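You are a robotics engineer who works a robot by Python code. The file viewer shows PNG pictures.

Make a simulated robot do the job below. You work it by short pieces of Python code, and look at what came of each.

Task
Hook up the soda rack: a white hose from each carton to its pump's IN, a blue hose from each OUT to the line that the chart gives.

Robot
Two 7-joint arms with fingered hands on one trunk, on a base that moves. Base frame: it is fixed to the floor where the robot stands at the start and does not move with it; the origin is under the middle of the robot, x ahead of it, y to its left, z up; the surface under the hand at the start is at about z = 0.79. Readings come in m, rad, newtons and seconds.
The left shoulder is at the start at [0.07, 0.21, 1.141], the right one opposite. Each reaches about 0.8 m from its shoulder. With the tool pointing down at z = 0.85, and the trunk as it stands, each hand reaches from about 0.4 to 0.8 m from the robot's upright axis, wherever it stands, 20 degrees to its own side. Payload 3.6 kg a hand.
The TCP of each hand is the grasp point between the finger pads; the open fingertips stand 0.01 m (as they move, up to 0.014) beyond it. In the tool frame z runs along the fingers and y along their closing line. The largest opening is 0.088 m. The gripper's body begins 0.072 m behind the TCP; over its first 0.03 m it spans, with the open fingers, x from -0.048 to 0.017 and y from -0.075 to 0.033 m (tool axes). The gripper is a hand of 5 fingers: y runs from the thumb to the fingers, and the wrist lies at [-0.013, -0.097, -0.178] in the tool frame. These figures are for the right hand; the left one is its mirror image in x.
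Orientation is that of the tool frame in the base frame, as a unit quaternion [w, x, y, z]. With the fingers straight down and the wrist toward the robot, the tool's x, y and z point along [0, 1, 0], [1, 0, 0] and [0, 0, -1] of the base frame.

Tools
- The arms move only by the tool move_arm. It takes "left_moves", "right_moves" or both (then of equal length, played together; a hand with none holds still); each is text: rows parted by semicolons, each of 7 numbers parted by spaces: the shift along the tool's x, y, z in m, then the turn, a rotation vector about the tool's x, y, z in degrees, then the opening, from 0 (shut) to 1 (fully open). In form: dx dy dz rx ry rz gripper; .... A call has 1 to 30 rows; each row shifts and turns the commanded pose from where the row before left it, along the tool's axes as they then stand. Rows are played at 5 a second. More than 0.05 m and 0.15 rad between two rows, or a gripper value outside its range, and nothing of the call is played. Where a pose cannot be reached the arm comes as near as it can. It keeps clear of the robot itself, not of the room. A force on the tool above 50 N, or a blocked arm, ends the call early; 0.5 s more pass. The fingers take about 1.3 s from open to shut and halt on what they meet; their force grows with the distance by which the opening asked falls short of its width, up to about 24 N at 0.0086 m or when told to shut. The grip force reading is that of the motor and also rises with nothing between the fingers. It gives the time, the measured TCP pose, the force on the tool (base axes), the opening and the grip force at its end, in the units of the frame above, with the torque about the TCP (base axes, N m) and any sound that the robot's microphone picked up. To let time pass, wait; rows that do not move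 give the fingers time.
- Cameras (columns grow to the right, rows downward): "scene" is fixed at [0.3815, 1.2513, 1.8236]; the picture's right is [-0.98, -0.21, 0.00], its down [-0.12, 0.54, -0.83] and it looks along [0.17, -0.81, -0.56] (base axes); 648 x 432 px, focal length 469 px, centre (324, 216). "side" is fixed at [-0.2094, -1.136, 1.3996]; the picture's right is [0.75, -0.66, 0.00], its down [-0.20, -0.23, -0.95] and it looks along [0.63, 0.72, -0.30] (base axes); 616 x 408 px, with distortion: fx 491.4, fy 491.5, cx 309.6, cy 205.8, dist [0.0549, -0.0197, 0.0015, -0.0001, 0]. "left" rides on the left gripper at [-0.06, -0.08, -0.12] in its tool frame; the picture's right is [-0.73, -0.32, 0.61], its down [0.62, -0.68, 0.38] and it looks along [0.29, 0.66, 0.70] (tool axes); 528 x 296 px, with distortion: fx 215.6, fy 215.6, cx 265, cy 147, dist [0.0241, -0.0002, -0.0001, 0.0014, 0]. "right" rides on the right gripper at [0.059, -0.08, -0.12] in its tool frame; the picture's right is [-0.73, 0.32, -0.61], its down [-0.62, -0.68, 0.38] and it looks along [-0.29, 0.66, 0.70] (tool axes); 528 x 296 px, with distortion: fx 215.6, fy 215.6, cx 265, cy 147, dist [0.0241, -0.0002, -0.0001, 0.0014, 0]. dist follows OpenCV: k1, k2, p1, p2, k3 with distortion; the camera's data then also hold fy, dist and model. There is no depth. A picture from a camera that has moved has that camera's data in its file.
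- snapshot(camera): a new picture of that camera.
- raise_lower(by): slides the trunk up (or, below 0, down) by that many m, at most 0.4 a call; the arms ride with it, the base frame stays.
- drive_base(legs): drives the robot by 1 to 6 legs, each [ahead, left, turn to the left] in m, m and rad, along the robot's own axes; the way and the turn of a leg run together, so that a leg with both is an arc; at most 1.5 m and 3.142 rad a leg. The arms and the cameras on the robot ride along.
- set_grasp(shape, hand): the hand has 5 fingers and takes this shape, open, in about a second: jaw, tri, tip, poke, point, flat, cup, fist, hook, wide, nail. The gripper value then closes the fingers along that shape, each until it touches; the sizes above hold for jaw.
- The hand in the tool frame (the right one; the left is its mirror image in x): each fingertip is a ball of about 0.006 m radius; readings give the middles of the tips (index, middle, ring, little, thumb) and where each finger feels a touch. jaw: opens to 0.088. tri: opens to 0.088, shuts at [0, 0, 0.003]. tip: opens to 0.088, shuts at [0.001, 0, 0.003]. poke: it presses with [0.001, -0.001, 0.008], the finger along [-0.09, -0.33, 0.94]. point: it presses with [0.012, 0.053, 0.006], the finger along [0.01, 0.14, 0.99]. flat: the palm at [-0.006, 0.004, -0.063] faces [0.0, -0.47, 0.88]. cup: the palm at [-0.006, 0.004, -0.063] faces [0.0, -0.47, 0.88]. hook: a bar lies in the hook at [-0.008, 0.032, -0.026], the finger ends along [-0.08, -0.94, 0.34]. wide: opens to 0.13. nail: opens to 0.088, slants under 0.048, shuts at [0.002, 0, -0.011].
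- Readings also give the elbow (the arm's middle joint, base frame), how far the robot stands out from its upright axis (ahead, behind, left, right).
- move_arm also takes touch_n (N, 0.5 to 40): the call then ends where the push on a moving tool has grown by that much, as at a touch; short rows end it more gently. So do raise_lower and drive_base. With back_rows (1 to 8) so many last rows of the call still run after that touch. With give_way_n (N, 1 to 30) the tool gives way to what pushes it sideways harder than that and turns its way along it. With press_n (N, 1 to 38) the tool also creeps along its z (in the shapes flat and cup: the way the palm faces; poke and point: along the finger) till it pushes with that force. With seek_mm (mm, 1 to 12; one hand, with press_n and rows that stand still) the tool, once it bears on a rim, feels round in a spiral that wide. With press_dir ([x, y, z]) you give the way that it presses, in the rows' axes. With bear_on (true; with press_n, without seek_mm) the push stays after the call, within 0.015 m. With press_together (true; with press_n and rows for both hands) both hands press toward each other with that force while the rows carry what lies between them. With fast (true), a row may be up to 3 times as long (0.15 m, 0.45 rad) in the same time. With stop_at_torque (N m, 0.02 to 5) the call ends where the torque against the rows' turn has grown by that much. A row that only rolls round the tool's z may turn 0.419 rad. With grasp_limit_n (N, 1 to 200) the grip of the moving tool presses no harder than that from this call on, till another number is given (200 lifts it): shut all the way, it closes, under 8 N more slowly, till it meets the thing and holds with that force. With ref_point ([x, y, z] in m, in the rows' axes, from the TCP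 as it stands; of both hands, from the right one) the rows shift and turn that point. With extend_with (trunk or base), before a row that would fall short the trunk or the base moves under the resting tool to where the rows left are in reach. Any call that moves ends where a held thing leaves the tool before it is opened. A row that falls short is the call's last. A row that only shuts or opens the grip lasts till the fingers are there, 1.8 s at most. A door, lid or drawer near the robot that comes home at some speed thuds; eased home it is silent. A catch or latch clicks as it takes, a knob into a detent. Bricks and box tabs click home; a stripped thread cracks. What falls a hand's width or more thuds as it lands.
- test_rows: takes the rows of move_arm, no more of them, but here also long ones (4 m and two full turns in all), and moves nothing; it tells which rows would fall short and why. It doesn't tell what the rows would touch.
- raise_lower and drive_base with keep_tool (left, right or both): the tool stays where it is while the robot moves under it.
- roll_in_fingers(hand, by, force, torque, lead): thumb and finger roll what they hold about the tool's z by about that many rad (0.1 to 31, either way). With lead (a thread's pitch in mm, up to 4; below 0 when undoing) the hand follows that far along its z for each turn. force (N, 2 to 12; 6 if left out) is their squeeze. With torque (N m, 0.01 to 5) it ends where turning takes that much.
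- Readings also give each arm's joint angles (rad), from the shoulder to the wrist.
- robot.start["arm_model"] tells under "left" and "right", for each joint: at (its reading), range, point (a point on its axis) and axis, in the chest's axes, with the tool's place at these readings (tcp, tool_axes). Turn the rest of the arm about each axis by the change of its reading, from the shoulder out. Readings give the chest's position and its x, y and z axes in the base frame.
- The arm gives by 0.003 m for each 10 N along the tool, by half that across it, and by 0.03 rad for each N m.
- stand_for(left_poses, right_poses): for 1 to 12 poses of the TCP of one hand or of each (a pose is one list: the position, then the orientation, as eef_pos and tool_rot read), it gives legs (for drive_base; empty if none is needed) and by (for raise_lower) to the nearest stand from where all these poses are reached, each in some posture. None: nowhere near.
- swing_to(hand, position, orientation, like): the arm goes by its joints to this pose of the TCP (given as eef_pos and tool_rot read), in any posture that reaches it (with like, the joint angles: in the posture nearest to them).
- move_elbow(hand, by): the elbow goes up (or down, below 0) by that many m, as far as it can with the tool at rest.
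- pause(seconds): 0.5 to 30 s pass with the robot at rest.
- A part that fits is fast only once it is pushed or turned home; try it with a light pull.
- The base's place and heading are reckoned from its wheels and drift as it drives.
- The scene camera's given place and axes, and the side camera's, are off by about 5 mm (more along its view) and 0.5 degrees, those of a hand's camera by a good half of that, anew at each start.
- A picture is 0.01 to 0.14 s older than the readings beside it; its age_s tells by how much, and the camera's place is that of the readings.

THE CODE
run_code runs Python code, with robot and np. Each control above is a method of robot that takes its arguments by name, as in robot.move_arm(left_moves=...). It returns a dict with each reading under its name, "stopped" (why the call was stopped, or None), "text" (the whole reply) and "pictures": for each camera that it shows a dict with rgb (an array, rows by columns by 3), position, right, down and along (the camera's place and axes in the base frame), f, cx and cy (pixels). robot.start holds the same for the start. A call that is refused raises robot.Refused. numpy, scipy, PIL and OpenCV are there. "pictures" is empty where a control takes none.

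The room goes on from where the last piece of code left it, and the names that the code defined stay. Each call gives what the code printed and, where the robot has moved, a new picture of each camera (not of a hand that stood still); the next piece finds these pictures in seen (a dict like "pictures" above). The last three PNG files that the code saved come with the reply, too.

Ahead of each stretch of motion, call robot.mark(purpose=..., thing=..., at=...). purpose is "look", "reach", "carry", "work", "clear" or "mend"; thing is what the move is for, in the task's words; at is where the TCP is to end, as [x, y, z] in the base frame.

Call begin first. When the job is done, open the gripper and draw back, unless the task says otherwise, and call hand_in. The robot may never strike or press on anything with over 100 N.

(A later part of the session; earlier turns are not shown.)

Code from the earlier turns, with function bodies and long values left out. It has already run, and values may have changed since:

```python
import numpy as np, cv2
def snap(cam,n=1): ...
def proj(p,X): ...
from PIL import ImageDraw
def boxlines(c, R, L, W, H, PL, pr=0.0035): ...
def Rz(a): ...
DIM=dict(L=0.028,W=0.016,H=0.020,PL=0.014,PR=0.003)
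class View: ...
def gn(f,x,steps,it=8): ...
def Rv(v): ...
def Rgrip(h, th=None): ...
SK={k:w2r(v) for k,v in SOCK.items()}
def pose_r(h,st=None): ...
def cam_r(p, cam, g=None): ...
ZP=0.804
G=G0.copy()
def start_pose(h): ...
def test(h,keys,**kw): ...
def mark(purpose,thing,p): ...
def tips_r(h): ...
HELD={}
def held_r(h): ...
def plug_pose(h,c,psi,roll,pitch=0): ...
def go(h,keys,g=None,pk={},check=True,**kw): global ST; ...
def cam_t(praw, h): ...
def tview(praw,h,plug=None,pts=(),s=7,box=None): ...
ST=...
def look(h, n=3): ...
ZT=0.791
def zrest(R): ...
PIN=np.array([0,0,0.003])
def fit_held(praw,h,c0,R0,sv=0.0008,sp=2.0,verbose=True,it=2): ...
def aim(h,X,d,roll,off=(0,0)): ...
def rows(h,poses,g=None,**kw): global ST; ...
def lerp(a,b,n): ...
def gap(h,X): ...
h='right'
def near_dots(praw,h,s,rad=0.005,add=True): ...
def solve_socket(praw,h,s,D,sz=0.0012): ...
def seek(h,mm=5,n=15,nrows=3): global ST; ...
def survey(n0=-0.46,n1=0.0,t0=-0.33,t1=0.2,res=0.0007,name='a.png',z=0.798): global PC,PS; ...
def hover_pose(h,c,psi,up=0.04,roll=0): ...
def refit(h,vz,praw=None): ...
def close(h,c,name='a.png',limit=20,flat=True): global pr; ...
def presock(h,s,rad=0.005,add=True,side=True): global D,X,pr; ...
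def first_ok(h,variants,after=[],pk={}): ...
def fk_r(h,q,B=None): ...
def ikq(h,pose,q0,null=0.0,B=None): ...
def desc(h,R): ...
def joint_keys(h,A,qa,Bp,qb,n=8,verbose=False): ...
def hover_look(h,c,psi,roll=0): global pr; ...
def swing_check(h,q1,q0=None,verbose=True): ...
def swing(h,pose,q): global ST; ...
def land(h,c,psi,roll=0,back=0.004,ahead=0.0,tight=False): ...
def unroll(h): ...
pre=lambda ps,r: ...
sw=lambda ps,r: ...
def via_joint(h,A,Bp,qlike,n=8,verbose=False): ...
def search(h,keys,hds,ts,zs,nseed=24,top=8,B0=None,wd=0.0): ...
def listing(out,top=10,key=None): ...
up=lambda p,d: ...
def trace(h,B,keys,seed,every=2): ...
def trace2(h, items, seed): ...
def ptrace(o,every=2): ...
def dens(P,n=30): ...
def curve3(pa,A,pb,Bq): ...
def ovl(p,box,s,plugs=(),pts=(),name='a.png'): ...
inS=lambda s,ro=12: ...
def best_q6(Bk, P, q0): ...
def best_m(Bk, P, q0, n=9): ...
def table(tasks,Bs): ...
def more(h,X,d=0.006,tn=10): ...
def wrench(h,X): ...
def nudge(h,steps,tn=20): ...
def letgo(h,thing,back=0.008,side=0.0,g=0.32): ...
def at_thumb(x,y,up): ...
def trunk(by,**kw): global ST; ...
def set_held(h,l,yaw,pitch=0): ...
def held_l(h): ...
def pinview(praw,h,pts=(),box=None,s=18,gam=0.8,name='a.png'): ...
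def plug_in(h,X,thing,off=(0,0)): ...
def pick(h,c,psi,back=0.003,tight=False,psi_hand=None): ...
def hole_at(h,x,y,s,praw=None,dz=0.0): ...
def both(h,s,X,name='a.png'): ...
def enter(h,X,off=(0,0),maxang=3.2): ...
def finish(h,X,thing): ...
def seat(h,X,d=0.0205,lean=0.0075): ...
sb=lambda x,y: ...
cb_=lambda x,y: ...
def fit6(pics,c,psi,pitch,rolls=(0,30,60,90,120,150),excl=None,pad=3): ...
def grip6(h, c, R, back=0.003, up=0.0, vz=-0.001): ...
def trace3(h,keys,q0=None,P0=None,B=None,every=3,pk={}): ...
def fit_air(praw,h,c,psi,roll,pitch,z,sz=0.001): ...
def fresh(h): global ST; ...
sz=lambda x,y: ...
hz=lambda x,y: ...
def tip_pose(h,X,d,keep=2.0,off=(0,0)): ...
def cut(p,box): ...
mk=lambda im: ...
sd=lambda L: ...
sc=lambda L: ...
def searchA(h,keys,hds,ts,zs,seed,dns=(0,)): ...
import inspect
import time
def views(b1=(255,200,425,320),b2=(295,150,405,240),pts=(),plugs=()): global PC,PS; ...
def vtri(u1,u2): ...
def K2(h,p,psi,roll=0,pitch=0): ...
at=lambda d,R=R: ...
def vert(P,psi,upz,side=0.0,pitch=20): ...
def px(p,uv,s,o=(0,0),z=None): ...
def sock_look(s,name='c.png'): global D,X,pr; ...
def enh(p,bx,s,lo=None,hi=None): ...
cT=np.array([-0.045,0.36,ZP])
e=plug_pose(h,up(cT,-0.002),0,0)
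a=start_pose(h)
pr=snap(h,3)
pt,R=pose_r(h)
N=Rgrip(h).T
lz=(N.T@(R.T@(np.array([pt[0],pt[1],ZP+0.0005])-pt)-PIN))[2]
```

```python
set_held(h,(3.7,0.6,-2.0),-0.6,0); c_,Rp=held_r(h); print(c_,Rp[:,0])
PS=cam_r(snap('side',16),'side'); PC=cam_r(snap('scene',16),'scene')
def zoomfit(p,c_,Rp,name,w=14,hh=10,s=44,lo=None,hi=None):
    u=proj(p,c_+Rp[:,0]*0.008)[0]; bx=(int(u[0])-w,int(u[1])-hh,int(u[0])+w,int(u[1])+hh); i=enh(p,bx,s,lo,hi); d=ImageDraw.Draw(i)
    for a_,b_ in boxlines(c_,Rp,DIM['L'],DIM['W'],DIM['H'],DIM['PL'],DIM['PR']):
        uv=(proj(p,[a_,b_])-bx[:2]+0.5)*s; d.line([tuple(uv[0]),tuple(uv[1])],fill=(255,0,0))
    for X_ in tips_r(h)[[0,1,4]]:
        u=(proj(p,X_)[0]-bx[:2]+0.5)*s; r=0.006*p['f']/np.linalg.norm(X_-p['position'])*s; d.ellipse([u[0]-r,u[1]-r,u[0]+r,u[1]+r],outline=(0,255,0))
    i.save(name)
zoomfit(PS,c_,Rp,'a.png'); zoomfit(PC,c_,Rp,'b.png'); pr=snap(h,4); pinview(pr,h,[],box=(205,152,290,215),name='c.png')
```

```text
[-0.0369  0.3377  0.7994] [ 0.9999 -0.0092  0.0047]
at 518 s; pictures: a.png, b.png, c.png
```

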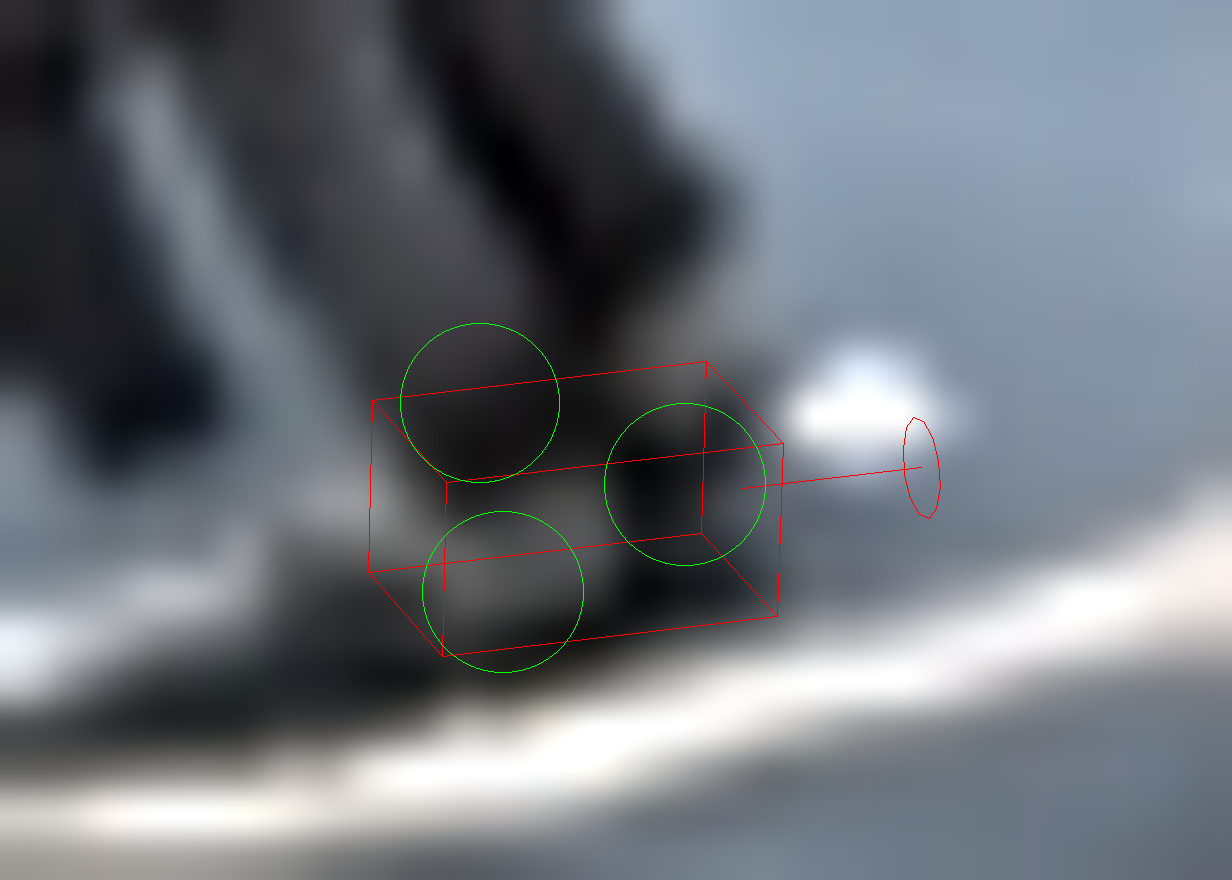

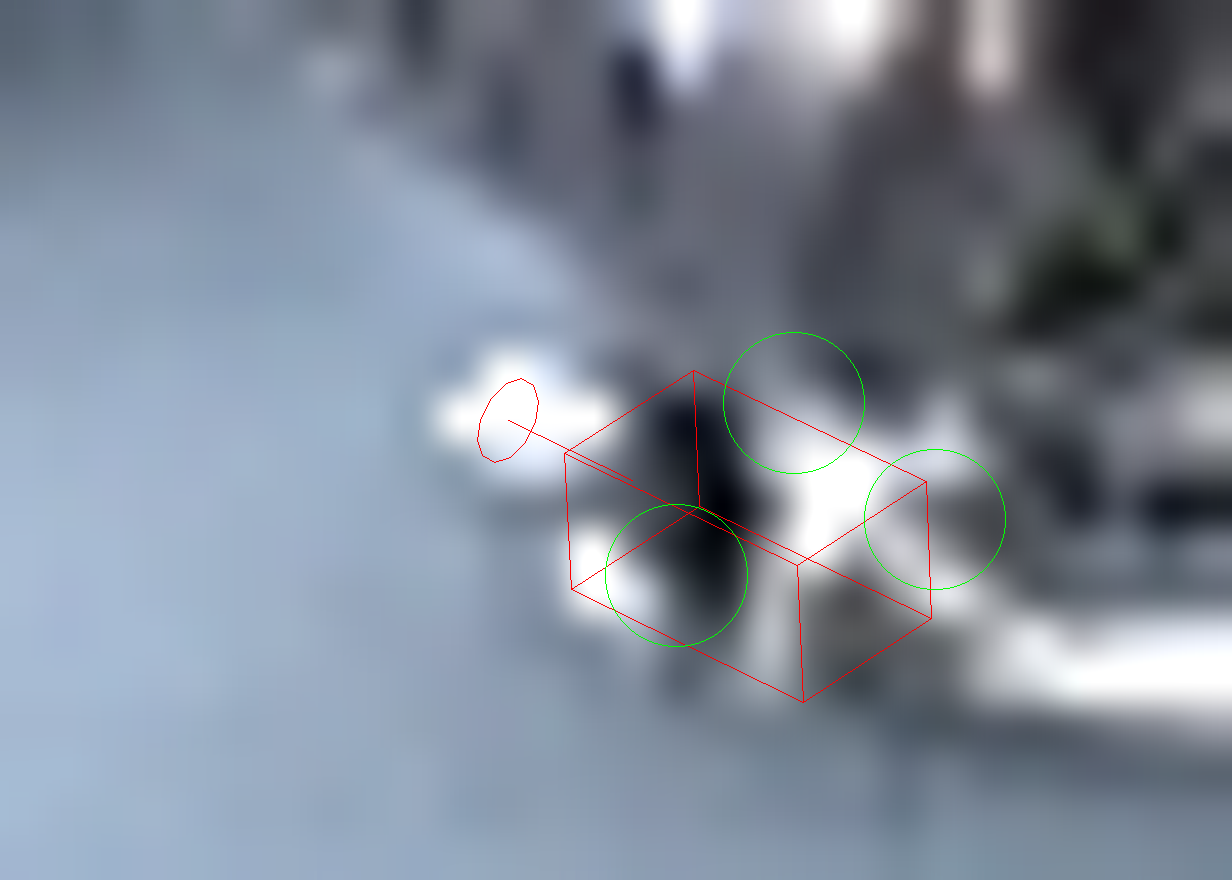

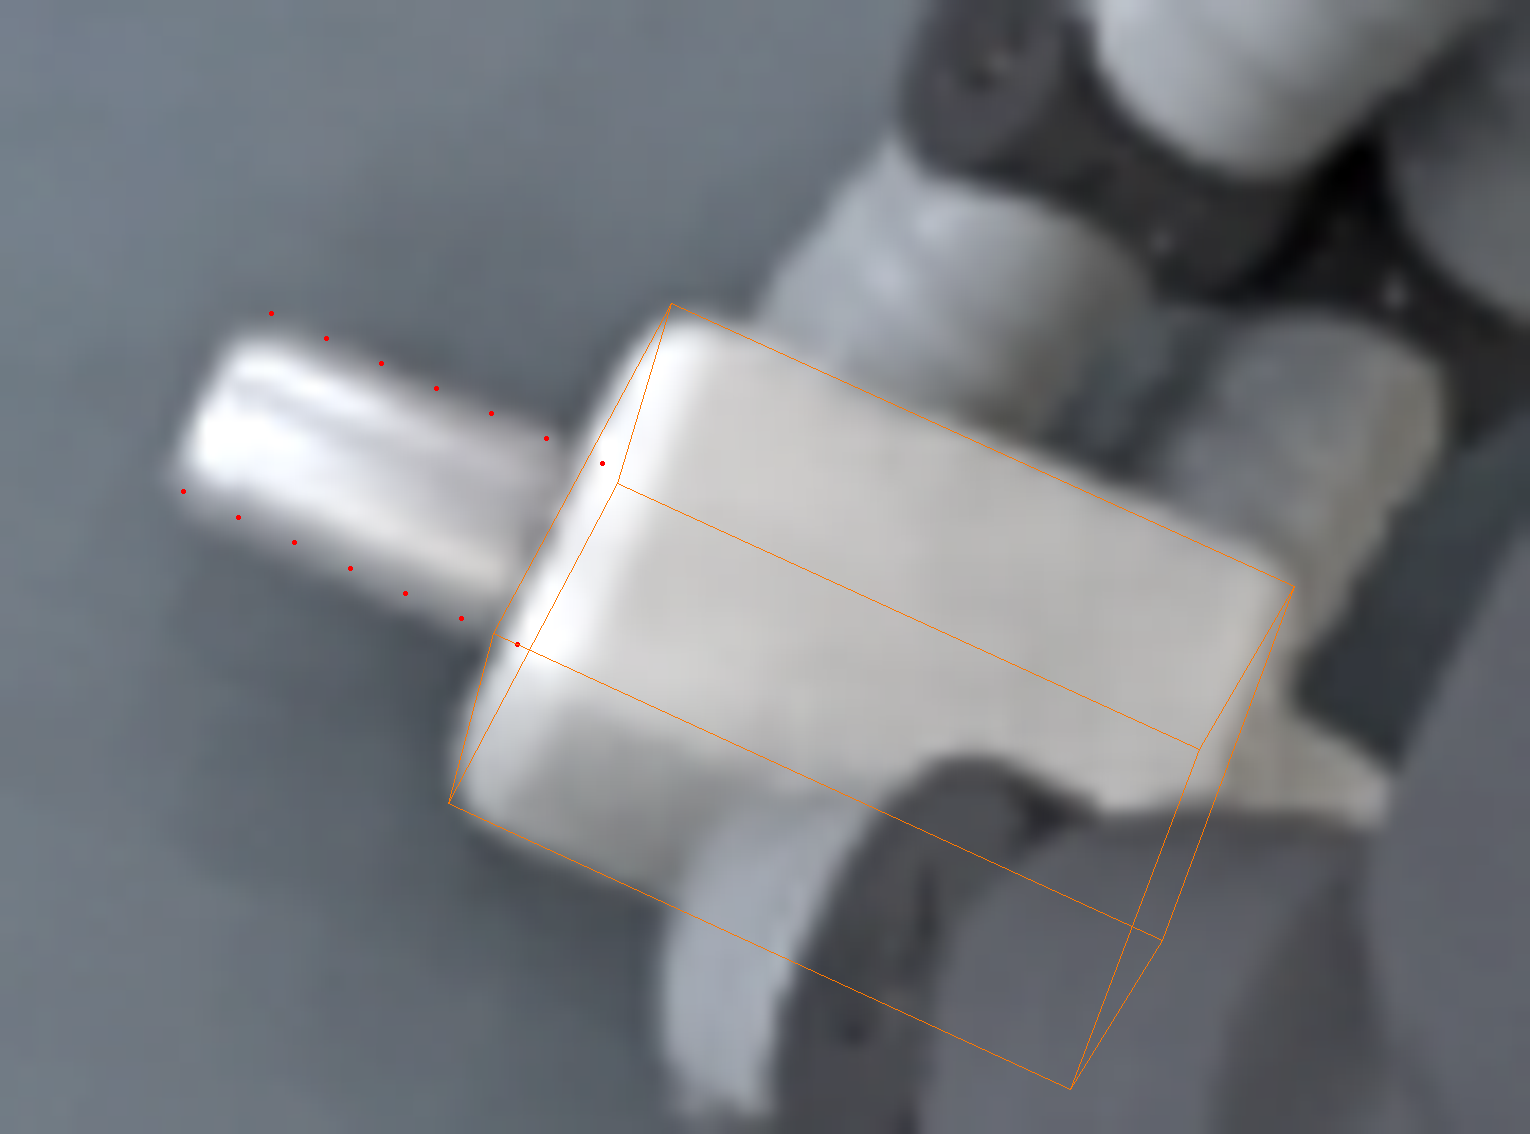

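```python
def fit_pitch(praw,h,sy=0.0003,syaw=1.0):
    # the plug may have pitched about the pinch since it was measured
    c0,R0=HELD[h]; p=cam_t(praw,h); ft=np.array(ST[h+'_fingertips']); Hh,Ww=praw['rgb'].shape[:2]; ex=np.zeros((Hh,Ww),np.uint8)
    for k in np.linspace(0,1,8):
        X_=ft[4]+k*np.array([0,-0.012,-0.02]); u=proj(p,X_)[0]; r=(0.0078+0.002*k)*p['f']/((X_-p['position'])@p['along']); cv2.circle(ex,(int(round(u[0])),int(round(u[1]))),int(r),1,-1)
    for X_ in ft[:2]:
        u=proj(p,X_+[0,0.002,-0.003])[0]; cv2.circle(ex,(int(round(u[0])),int(round(u[1]))),8,1,-1)
    a=proj(p,[c0-R0[:,0]*0.006,c0]); d=a[1]-a[0]; yy,xx=np.mgrid[:Hh,:Ww]; ex[((xx-a[0,0])*d[0]+(yy-a[0,1])*d[1])<0]=1
    piv=c0-R0[:,0]*((c0-PIN)@R0[:,0])
    def pose(x): R=R0@Rv(np.radians([x[4],x[0],x[1]])); return piv+R@(R0.T@(c0-piv))+R0@np.array([x[2],x[3],0]),R
    f=lambda x:np.r_[v.res(*pose(x))/45,x[0]/10,x[1]/syaw,x[2]/0.0007,x[3]/sy,x[4]/5]
    x=np.zeros(5)
    for k in range(2):
        v=View(p,*pose(x),pad=4,excl=ex>0); x,e=gn(f,x,[2,2,4e-4,4e-4,4],6)
    c,R=pose(x); N=Rgrip(h).T; print('pitch/yaw change',x[:2].round(1),'shift',(x[2:4]*1000).round(1),'tip',(N.T@(c+R[:,0]*0.0275-PIN)*1000).round(1)); return (c,R),x
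def enter2(h,X,off=(0,0)):
    # the tip goes into the hole with the hand unturned
    a=start_pose(h); R=a[1]; tip=HELD[h][0]+HELD[h][1][:,0]*(DIM['L']/2+DIM['PL']); X_=np.array(X)+[0,off[0],off[1]]
    at=lambda d:(X_+[-d,0,0]-R@tip,R); d0=X_[0]-(a[0]+R@tip)[0]; b=at(min(0.004,d0-0.001)); e=at(-0.0055)
    rows(h,lerp(a,b,max(2,int(np.ceil(np.linalg.norm(b[0]-a[0])/0.0045))))+lerp(b,e,4),touch_n=6); g=gap(h,X); return (not ST['stopped']) and g[0]>-0.0115
def seat2(h,X,d=0.0215,lean=0.0075):
    a=start_pose(h); c,Rp=held_r(h); rise=Rp[2,0]*0.024
    ps=[(a[0]+[d*u,lean*max(0,(u-0.3)/0.7),rise*min(1,2*u)],a[1]) for u in np.linspace(0,1,9)[1:]]
    rows(h,ps,touch_n=24,grasp_limit_n=200); gap(h,X); wrench(h,X); return 'snap' in ST['text']
set_held(h,(3.7,1.0,-1.5),-0.6,0); t0=time.time(); H0,x=fit_pitch(pr,h); print('fit takes',time.time()-t0)
X0=np.array([0.0139,0.2485,0.9834]); s='I1'
ks=[plug_pose(h,(-0.05,0.33,0.84),0,2),plug_pose(h,(-0.065,0.275,0.95),0,10),aim(h,X0,0.045,10),aim(h,X0,0.030,10)]
print(test(h,ks)); trace3(h,ks,every=0)
```

```text
pitch/yaw change [2.2 0.3] shift [ 0.3 -0.5] tip [31.5  0.3 -2.7]
fit takes 0.3335728645324707
every row is in reach
  min margin 0.08 min |q6| 0.96 7 rows
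at 518 s; pictures: scene, side
```

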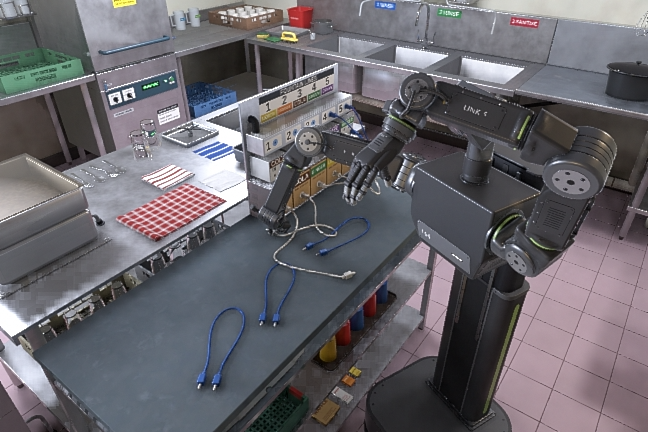

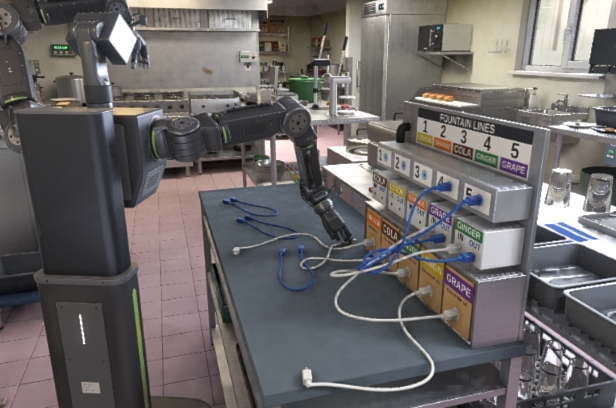

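```python
def quick_aim(h,zprior,w=0.55):
    global pr
    N=Rgrip(h).T; c0,R0=HELD[h]; (c,R),x=fit_pitch(pr,h); tf=N.T@(c+R[:,0]*0.0275-PIN); z=(1-w)*zprior+w*(tf[2]+0.0005) if abs(tf[2]-zprior)<0.003 else tf[2]
    y=tf[1]+0.62*(z-tf[2]); l0=N.T@(c0-PIN); base=np.array([0,l0[1],l0[2]]); ax=np.array([tf[0],y,z])-base; L_=np.linalg.norm(ax); ax/=L_
    yv=np.cross([0,0,1],ax); yv/=np.linalg.norm(yv); HELD[h]=(PIN+N@(base+ax*(L_-0.0275)),N@np.c_[ax,yv,np.cross(ax,yv)]); print('held',held_l(h)); return np.degrees(np.arccos(ax[0]))
mark('carry','white hose plug to the COLA pump IN',ks[-1][0])
if go(h,ks):
    pr=look(h,1); D=near_dots(pr,h,s,0.005,False); Xa=solve_socket(pr,h,s,D); X=X0+np.clip(0.6*(Xa-X0),-0.0012,0.0012); pr0=pr
    ang=quick_aim(h,-0.0007); i0=pinview(pr0,h,[X],name=None)
    if ang<13:
        mark('work','white hose plug into the COLA pump IN',aim(h,X,0,10)[0])
        if enter2(h,X):
            if seat2(h,X) or nudge(h,[(1.5,0.5,0),(1.5,0.5,0)],tn=12): finish(h,X,'white hose plug in the COLA pump IN'); print('DONE')
        else: print('NOT ENTERED')
    i0.save('c.png')
```

```text
go 7 rows; off mm [-0.5 -1.1 -2.1] deg [ 0.08 -0.02  0.11]
right p [-0.0348  0.2456  0.9853] F [ 0.  -1.4 -1.3] w 0.0097 gf 16.5 q [-0.1   2.34 -0.87  1.84 -1.49  0.88 -0.14] t 519.7
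   tips [[6.9, 11.4, 4.1], [2.7, -12.4, 1.7]] touch [[6.8, 7.7, 3.2], [-5.3, 7.7, 4.1], [2.4, -8.9, 1.9]]
{'I1': ([1.1, 4.2], 0.5), 'O1': ([2.5, 4.4], 0.6), 'I2': ([3.3, 4.2], 0.4)}
socket - model mm [ 1.  -0.   0.9] res [ 0.  -0.   0.3 -0.2 -0.4  0.5]
pitch/yaw change [-16.5  -1. ] shift [0.8 0.1] tip [30.7 -0.5  7.2]
held (array([ 4.3,  0.8, -0.3]), array([ -0.4, -15.9,  -2.7]))
at 520 s; pictures: scene, right, side, c.png
```

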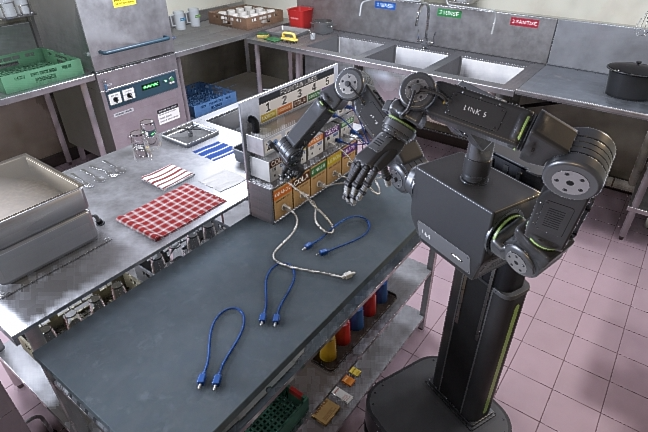

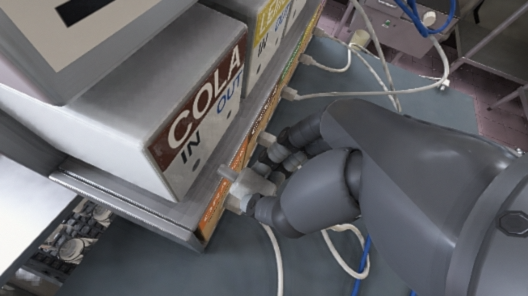

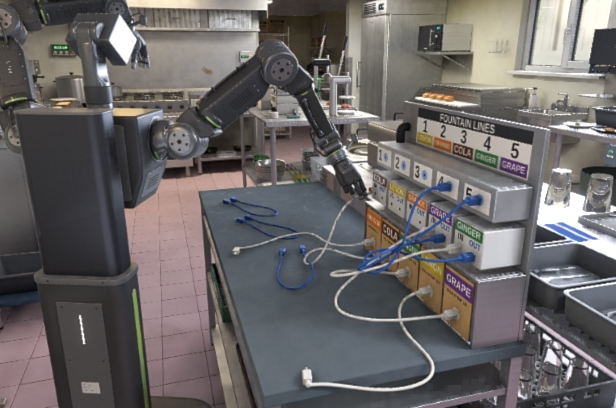

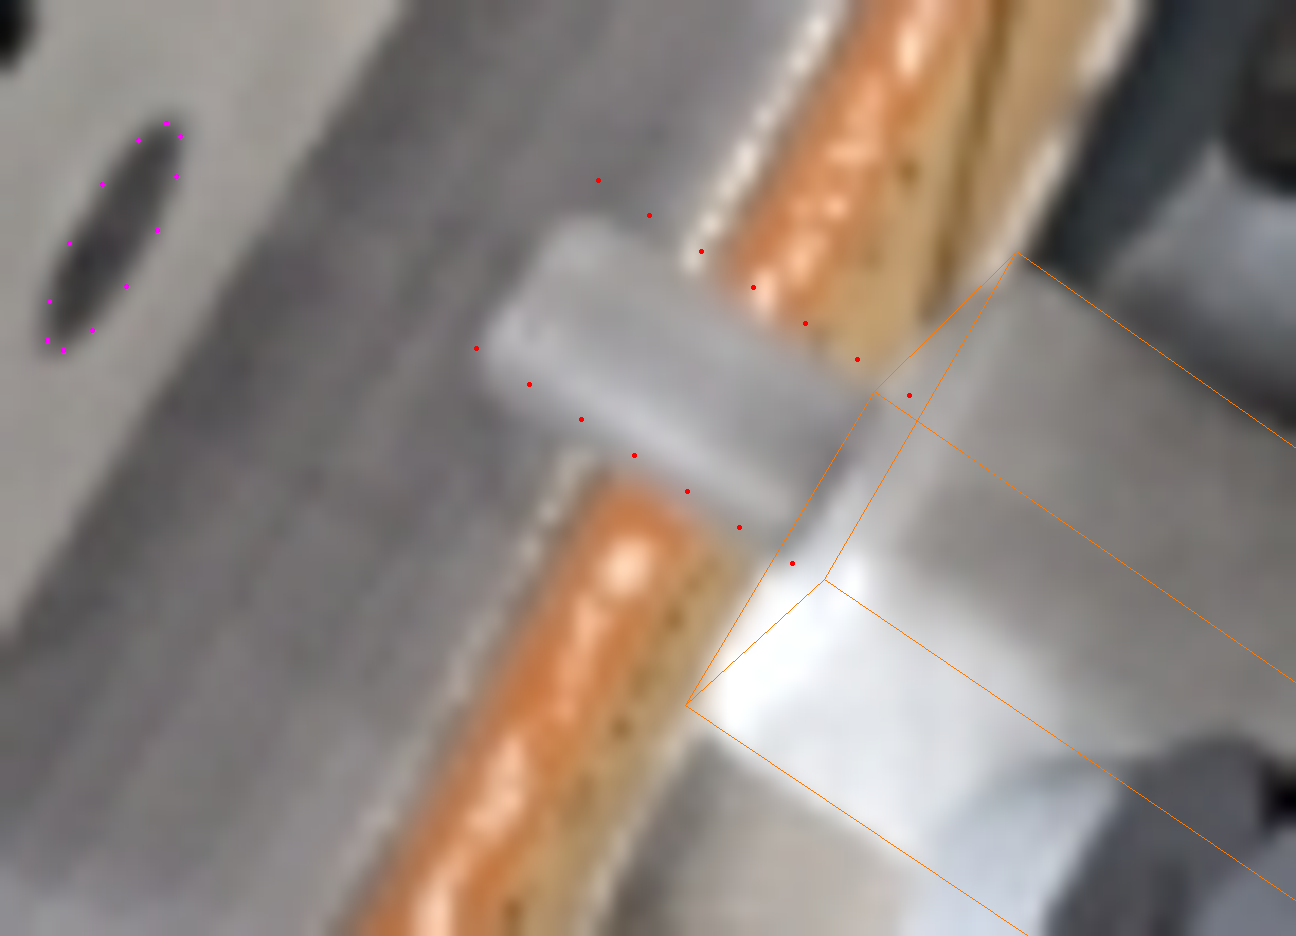

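```python
pr=look(h,2); print('change',np.abs(pr['rgb'][160:200,215:270].astype(float)-pr0['rgb'][160:200,215:270]).mean())
set_held(h,(4.0,1.2,-0.5),-1.5,-14); pinview(pr,h,[X],name='c.png'); c_,Rp=held_r(h); PS=cam_r(snap('side',4),'side'); zoomfit(PS,c_+SK[s]-X,Rp,'a.png',lo=20,hi=150)
```

```text
change 9.196363636363637
at 521 s; pictures: c.png, a.png
```

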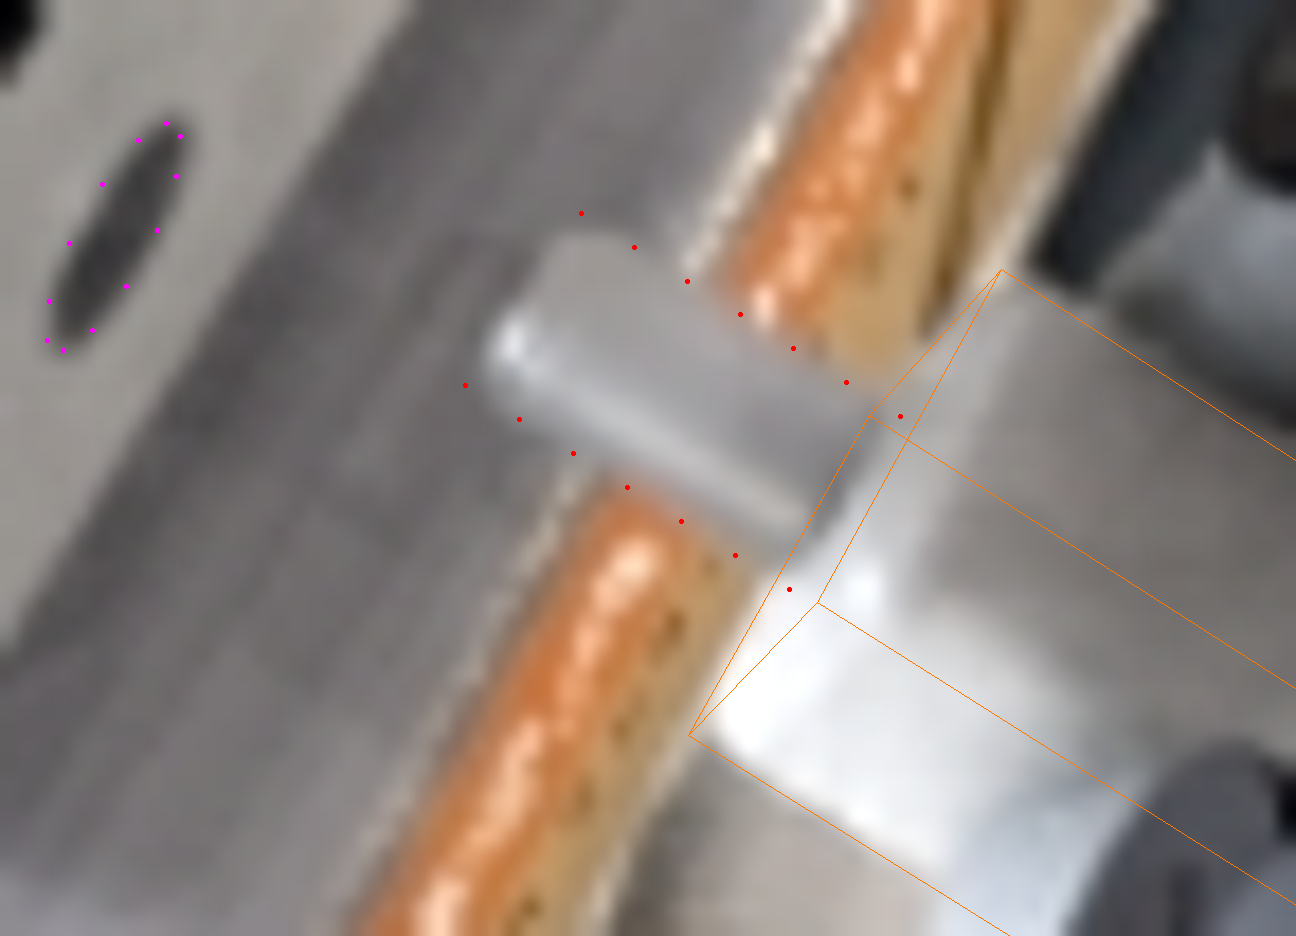

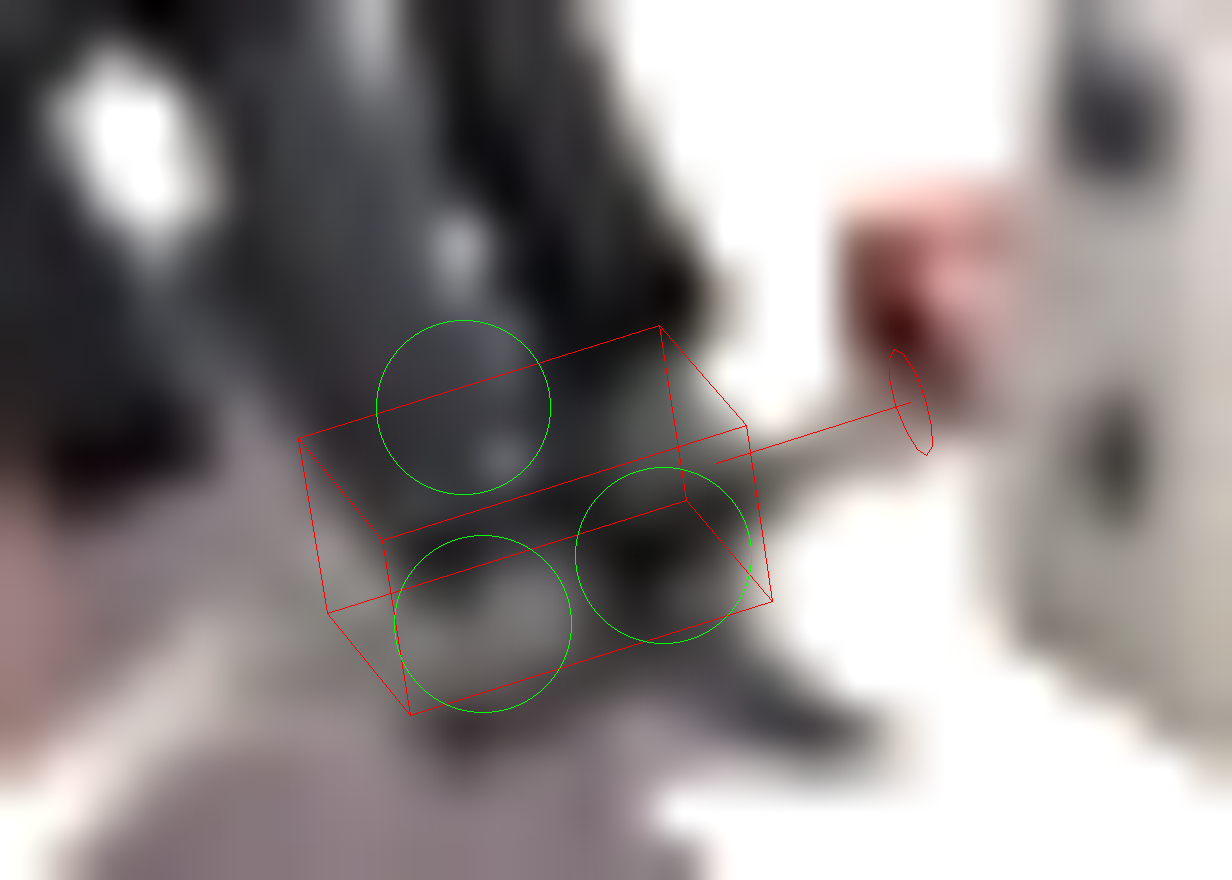

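```python
set_held(h,(3.8,1.2,-0.6),-1.5,-13.7)
mark('work','white hose plug into the COLA pump IN',aim(h,X,0,10)[0])
if enter2(h,X):
    wrench(h,X)
    if seat2(h,X,d=0.0215,lean=0.006) or nudge(h,[(1.5,0.5,0),(1.5,0.5,0)],tn=12): finish(h,X,'white hose plug in the COLA pump IN'); print('DONE')
else: print('NOT ENTERED'); wrench(h,X)
pr=snap(h,2); enh(pr,(205,145,300,225),14).save('b.png')
```

```text
right p [-0.0134  0.2466  0.9794] F [-2.8 -1.7 -0.8] w 0.0103 gf 24.1 q [-0.13  2.28 -0.84  1.74 -1.47  0.9  -0.19] t 522.9
   tips [[6.5, 10.4, 3.1], [-1.0, -11.7, 2.6]] touch [[6.5, 7.8, 3.4], [-9.1, 8.9, 3.9], [0.8, -8.4, 1.8]]
body front - socket mm [-9.4 -1.  -4.5] axis [ 0.971 -0.056  0.231]
   F [-2.8 -1.7 -0.8] M about pin [-0.011 -0.026 -0.012] False
right p [-0.0029  0.249   0.9863] F [-23.2  -9.6  -1.1] w 0.0095 gf 24.1 q [-0.15  2.25 -0.8   1.65 -1.43  0.96 -0.26] t 525.0
   tips [[10.0, 12.4, 3.2], [-5.4, -10.8, 1.1]] touch [[10.0, 10.1, 5.2], [-2.9, 9.6, 4.0], [-5.0, -6.4, 0.4]]
body front - socket mm [1.1 1.1 2.3] axis [ 0.972 -0.07   0.224]
   F [-23.2  -9.6  -1.1] M about pin [ 0.096  0.068 -0.159] False
right p [-0.0009  0.25    0.9866] F [-30.5 -11.4  -4.7] w 0.0098 gf 24.2 q [-0.16  2.24 -0.79  1.63 -1.42  0.96 -0.27] t 525.8
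   tips [[8.5, 12.5, 3.4], [-6.7, -9.8, 0.6]] touch [[10.4, 9.6, 5.7], [-3.6, 10.2, 3.7], [-4.7, -6.3, 1.4]]
at 526 s; pictures: scene, right, left, side, b.png
```

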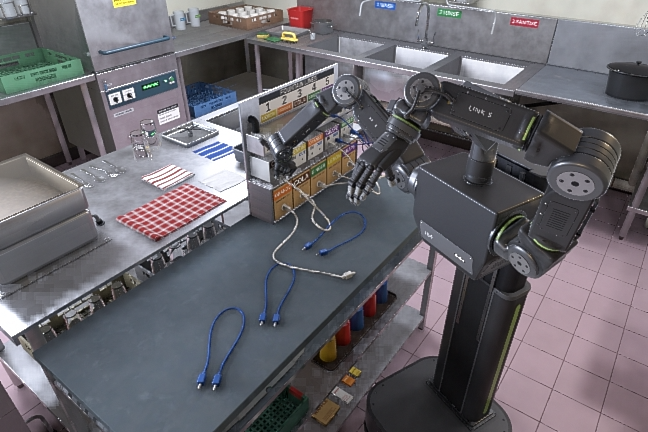

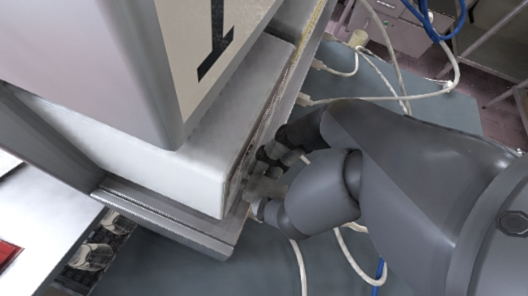

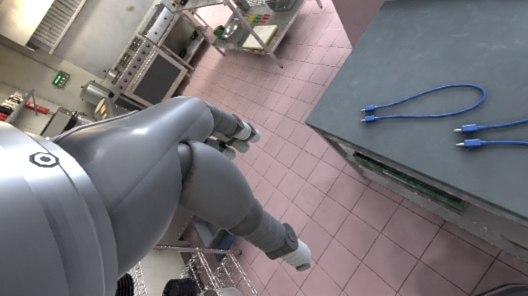

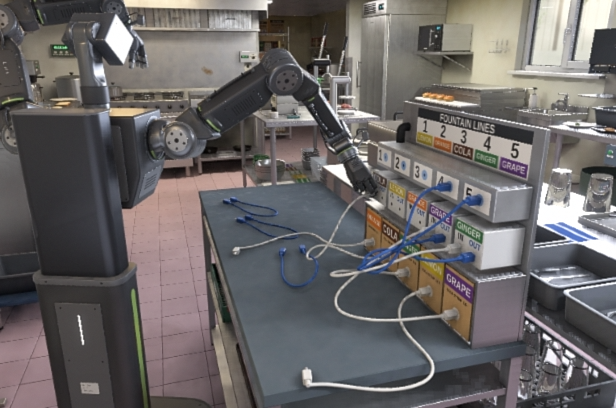

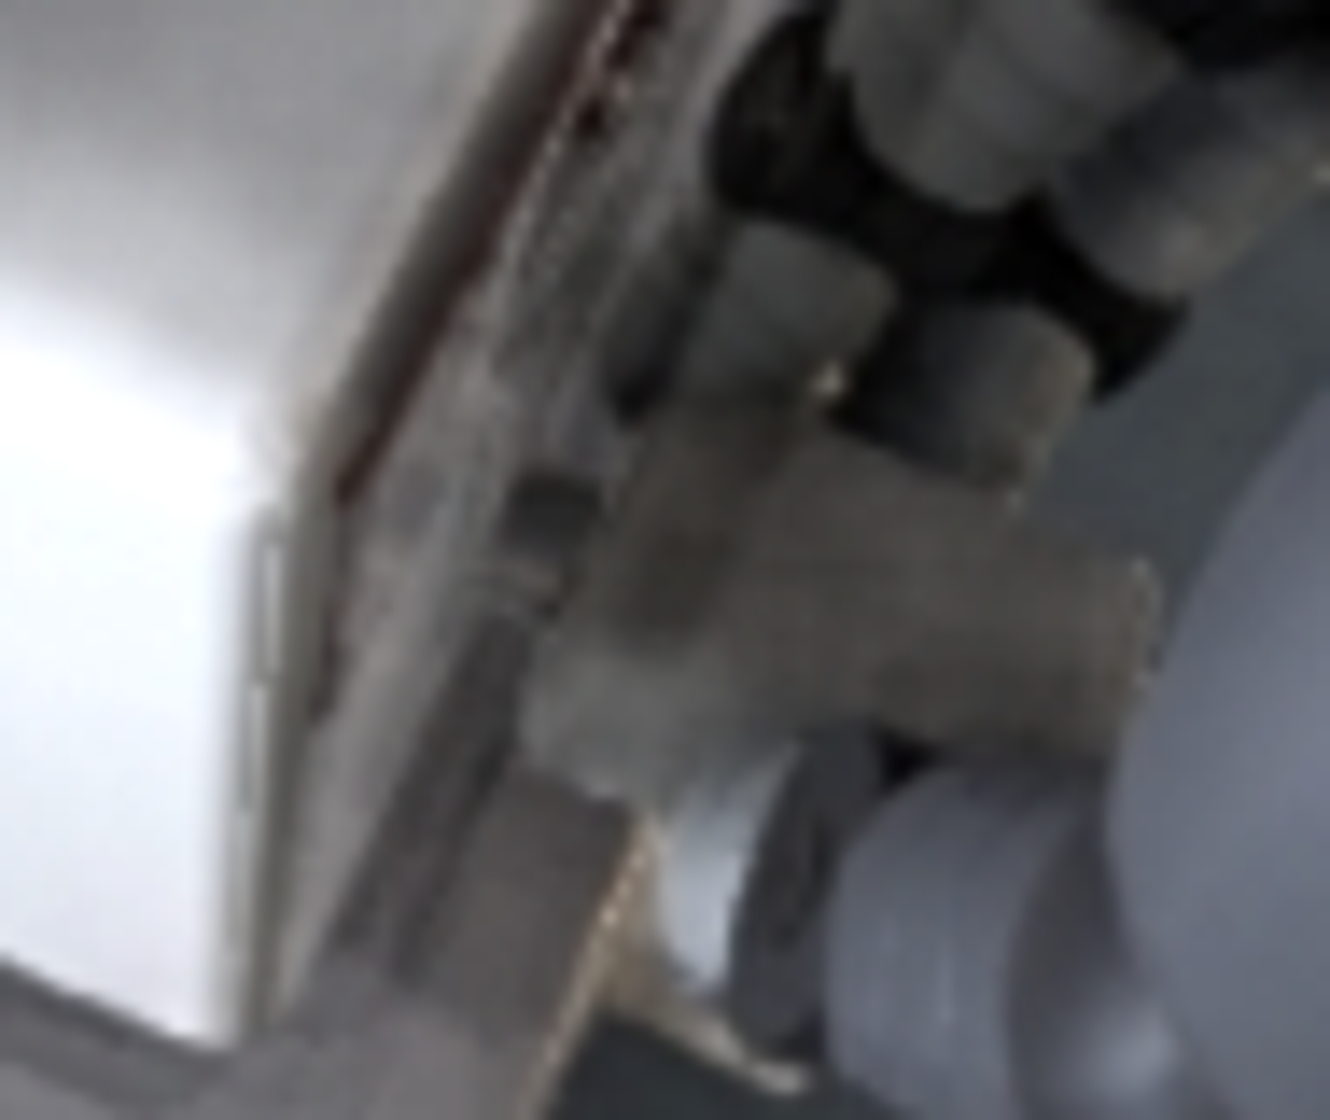

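```python
F=np.array(ST[h+'_contact_force'])@Rz(G[2]); a=start_pose(h); pt,_=pose_r(h); print(a[0],pt)
set_held(h,(3.5,0.6,-1.0),0,0); tgt=aim(h,X,0.0058,10); print(tgt[0])
mark('mend','white hose plug in the COLA pump IN',tgt[0])
b=(np.array([pt[0]-0.0065,tgt[0][1],tgt[0][2]-0.001]),a[1])
rows(h,[((a[0]+b[0])/2,a[1]),b]); wrench(h,X)
rows(h,[b],g=0.28)
pr=snap(h,2); enh(pr,(205,145,300,225),14).save('b.png'); c_,Rp=X+[-0.0058-0.01325,0,0],np.eye(3); PS=cam_r(snap('side',4),'side'); zoomfit(PS,c_+SK[s]-X,Rp,'a.png',lo=20,hi=150)
```

```text
[0.0121 0.2554 0.9862] [-0.0009  0.25    0.9866]
[-0.0099  0.2474  0.9875]
right p [-0.0057  0.2493  0.9861] F [ 7.  -0.1  1.7] w 0.0093 gf 23.8 q [-0.13  2.28 -0.83  1.71 -1.45  0.92 -0.22] t 526.7
   tips [[7.7, 12.4, 4.5], [-3.1, -10.4, 1.4]] touch [[8.2, 10.0, 4.0], [-2.8, 9.3, 4.7], [-3.2, -6.8, 1.1]]
   F [ 7.  -0.1  1.7] M about pin [-0.017  0.048 -0.073] False
right p [-0.0064  0.2485  0.9868] F [0.7 0.7 0. ] w 0.0256 gf 0.0 q [-0.13  2.28 -0.83  1.7  -1.45  0.93 -0.23] t 529.1
at 529 s; pictures: scene, right, left, side, b.png, a.png
```

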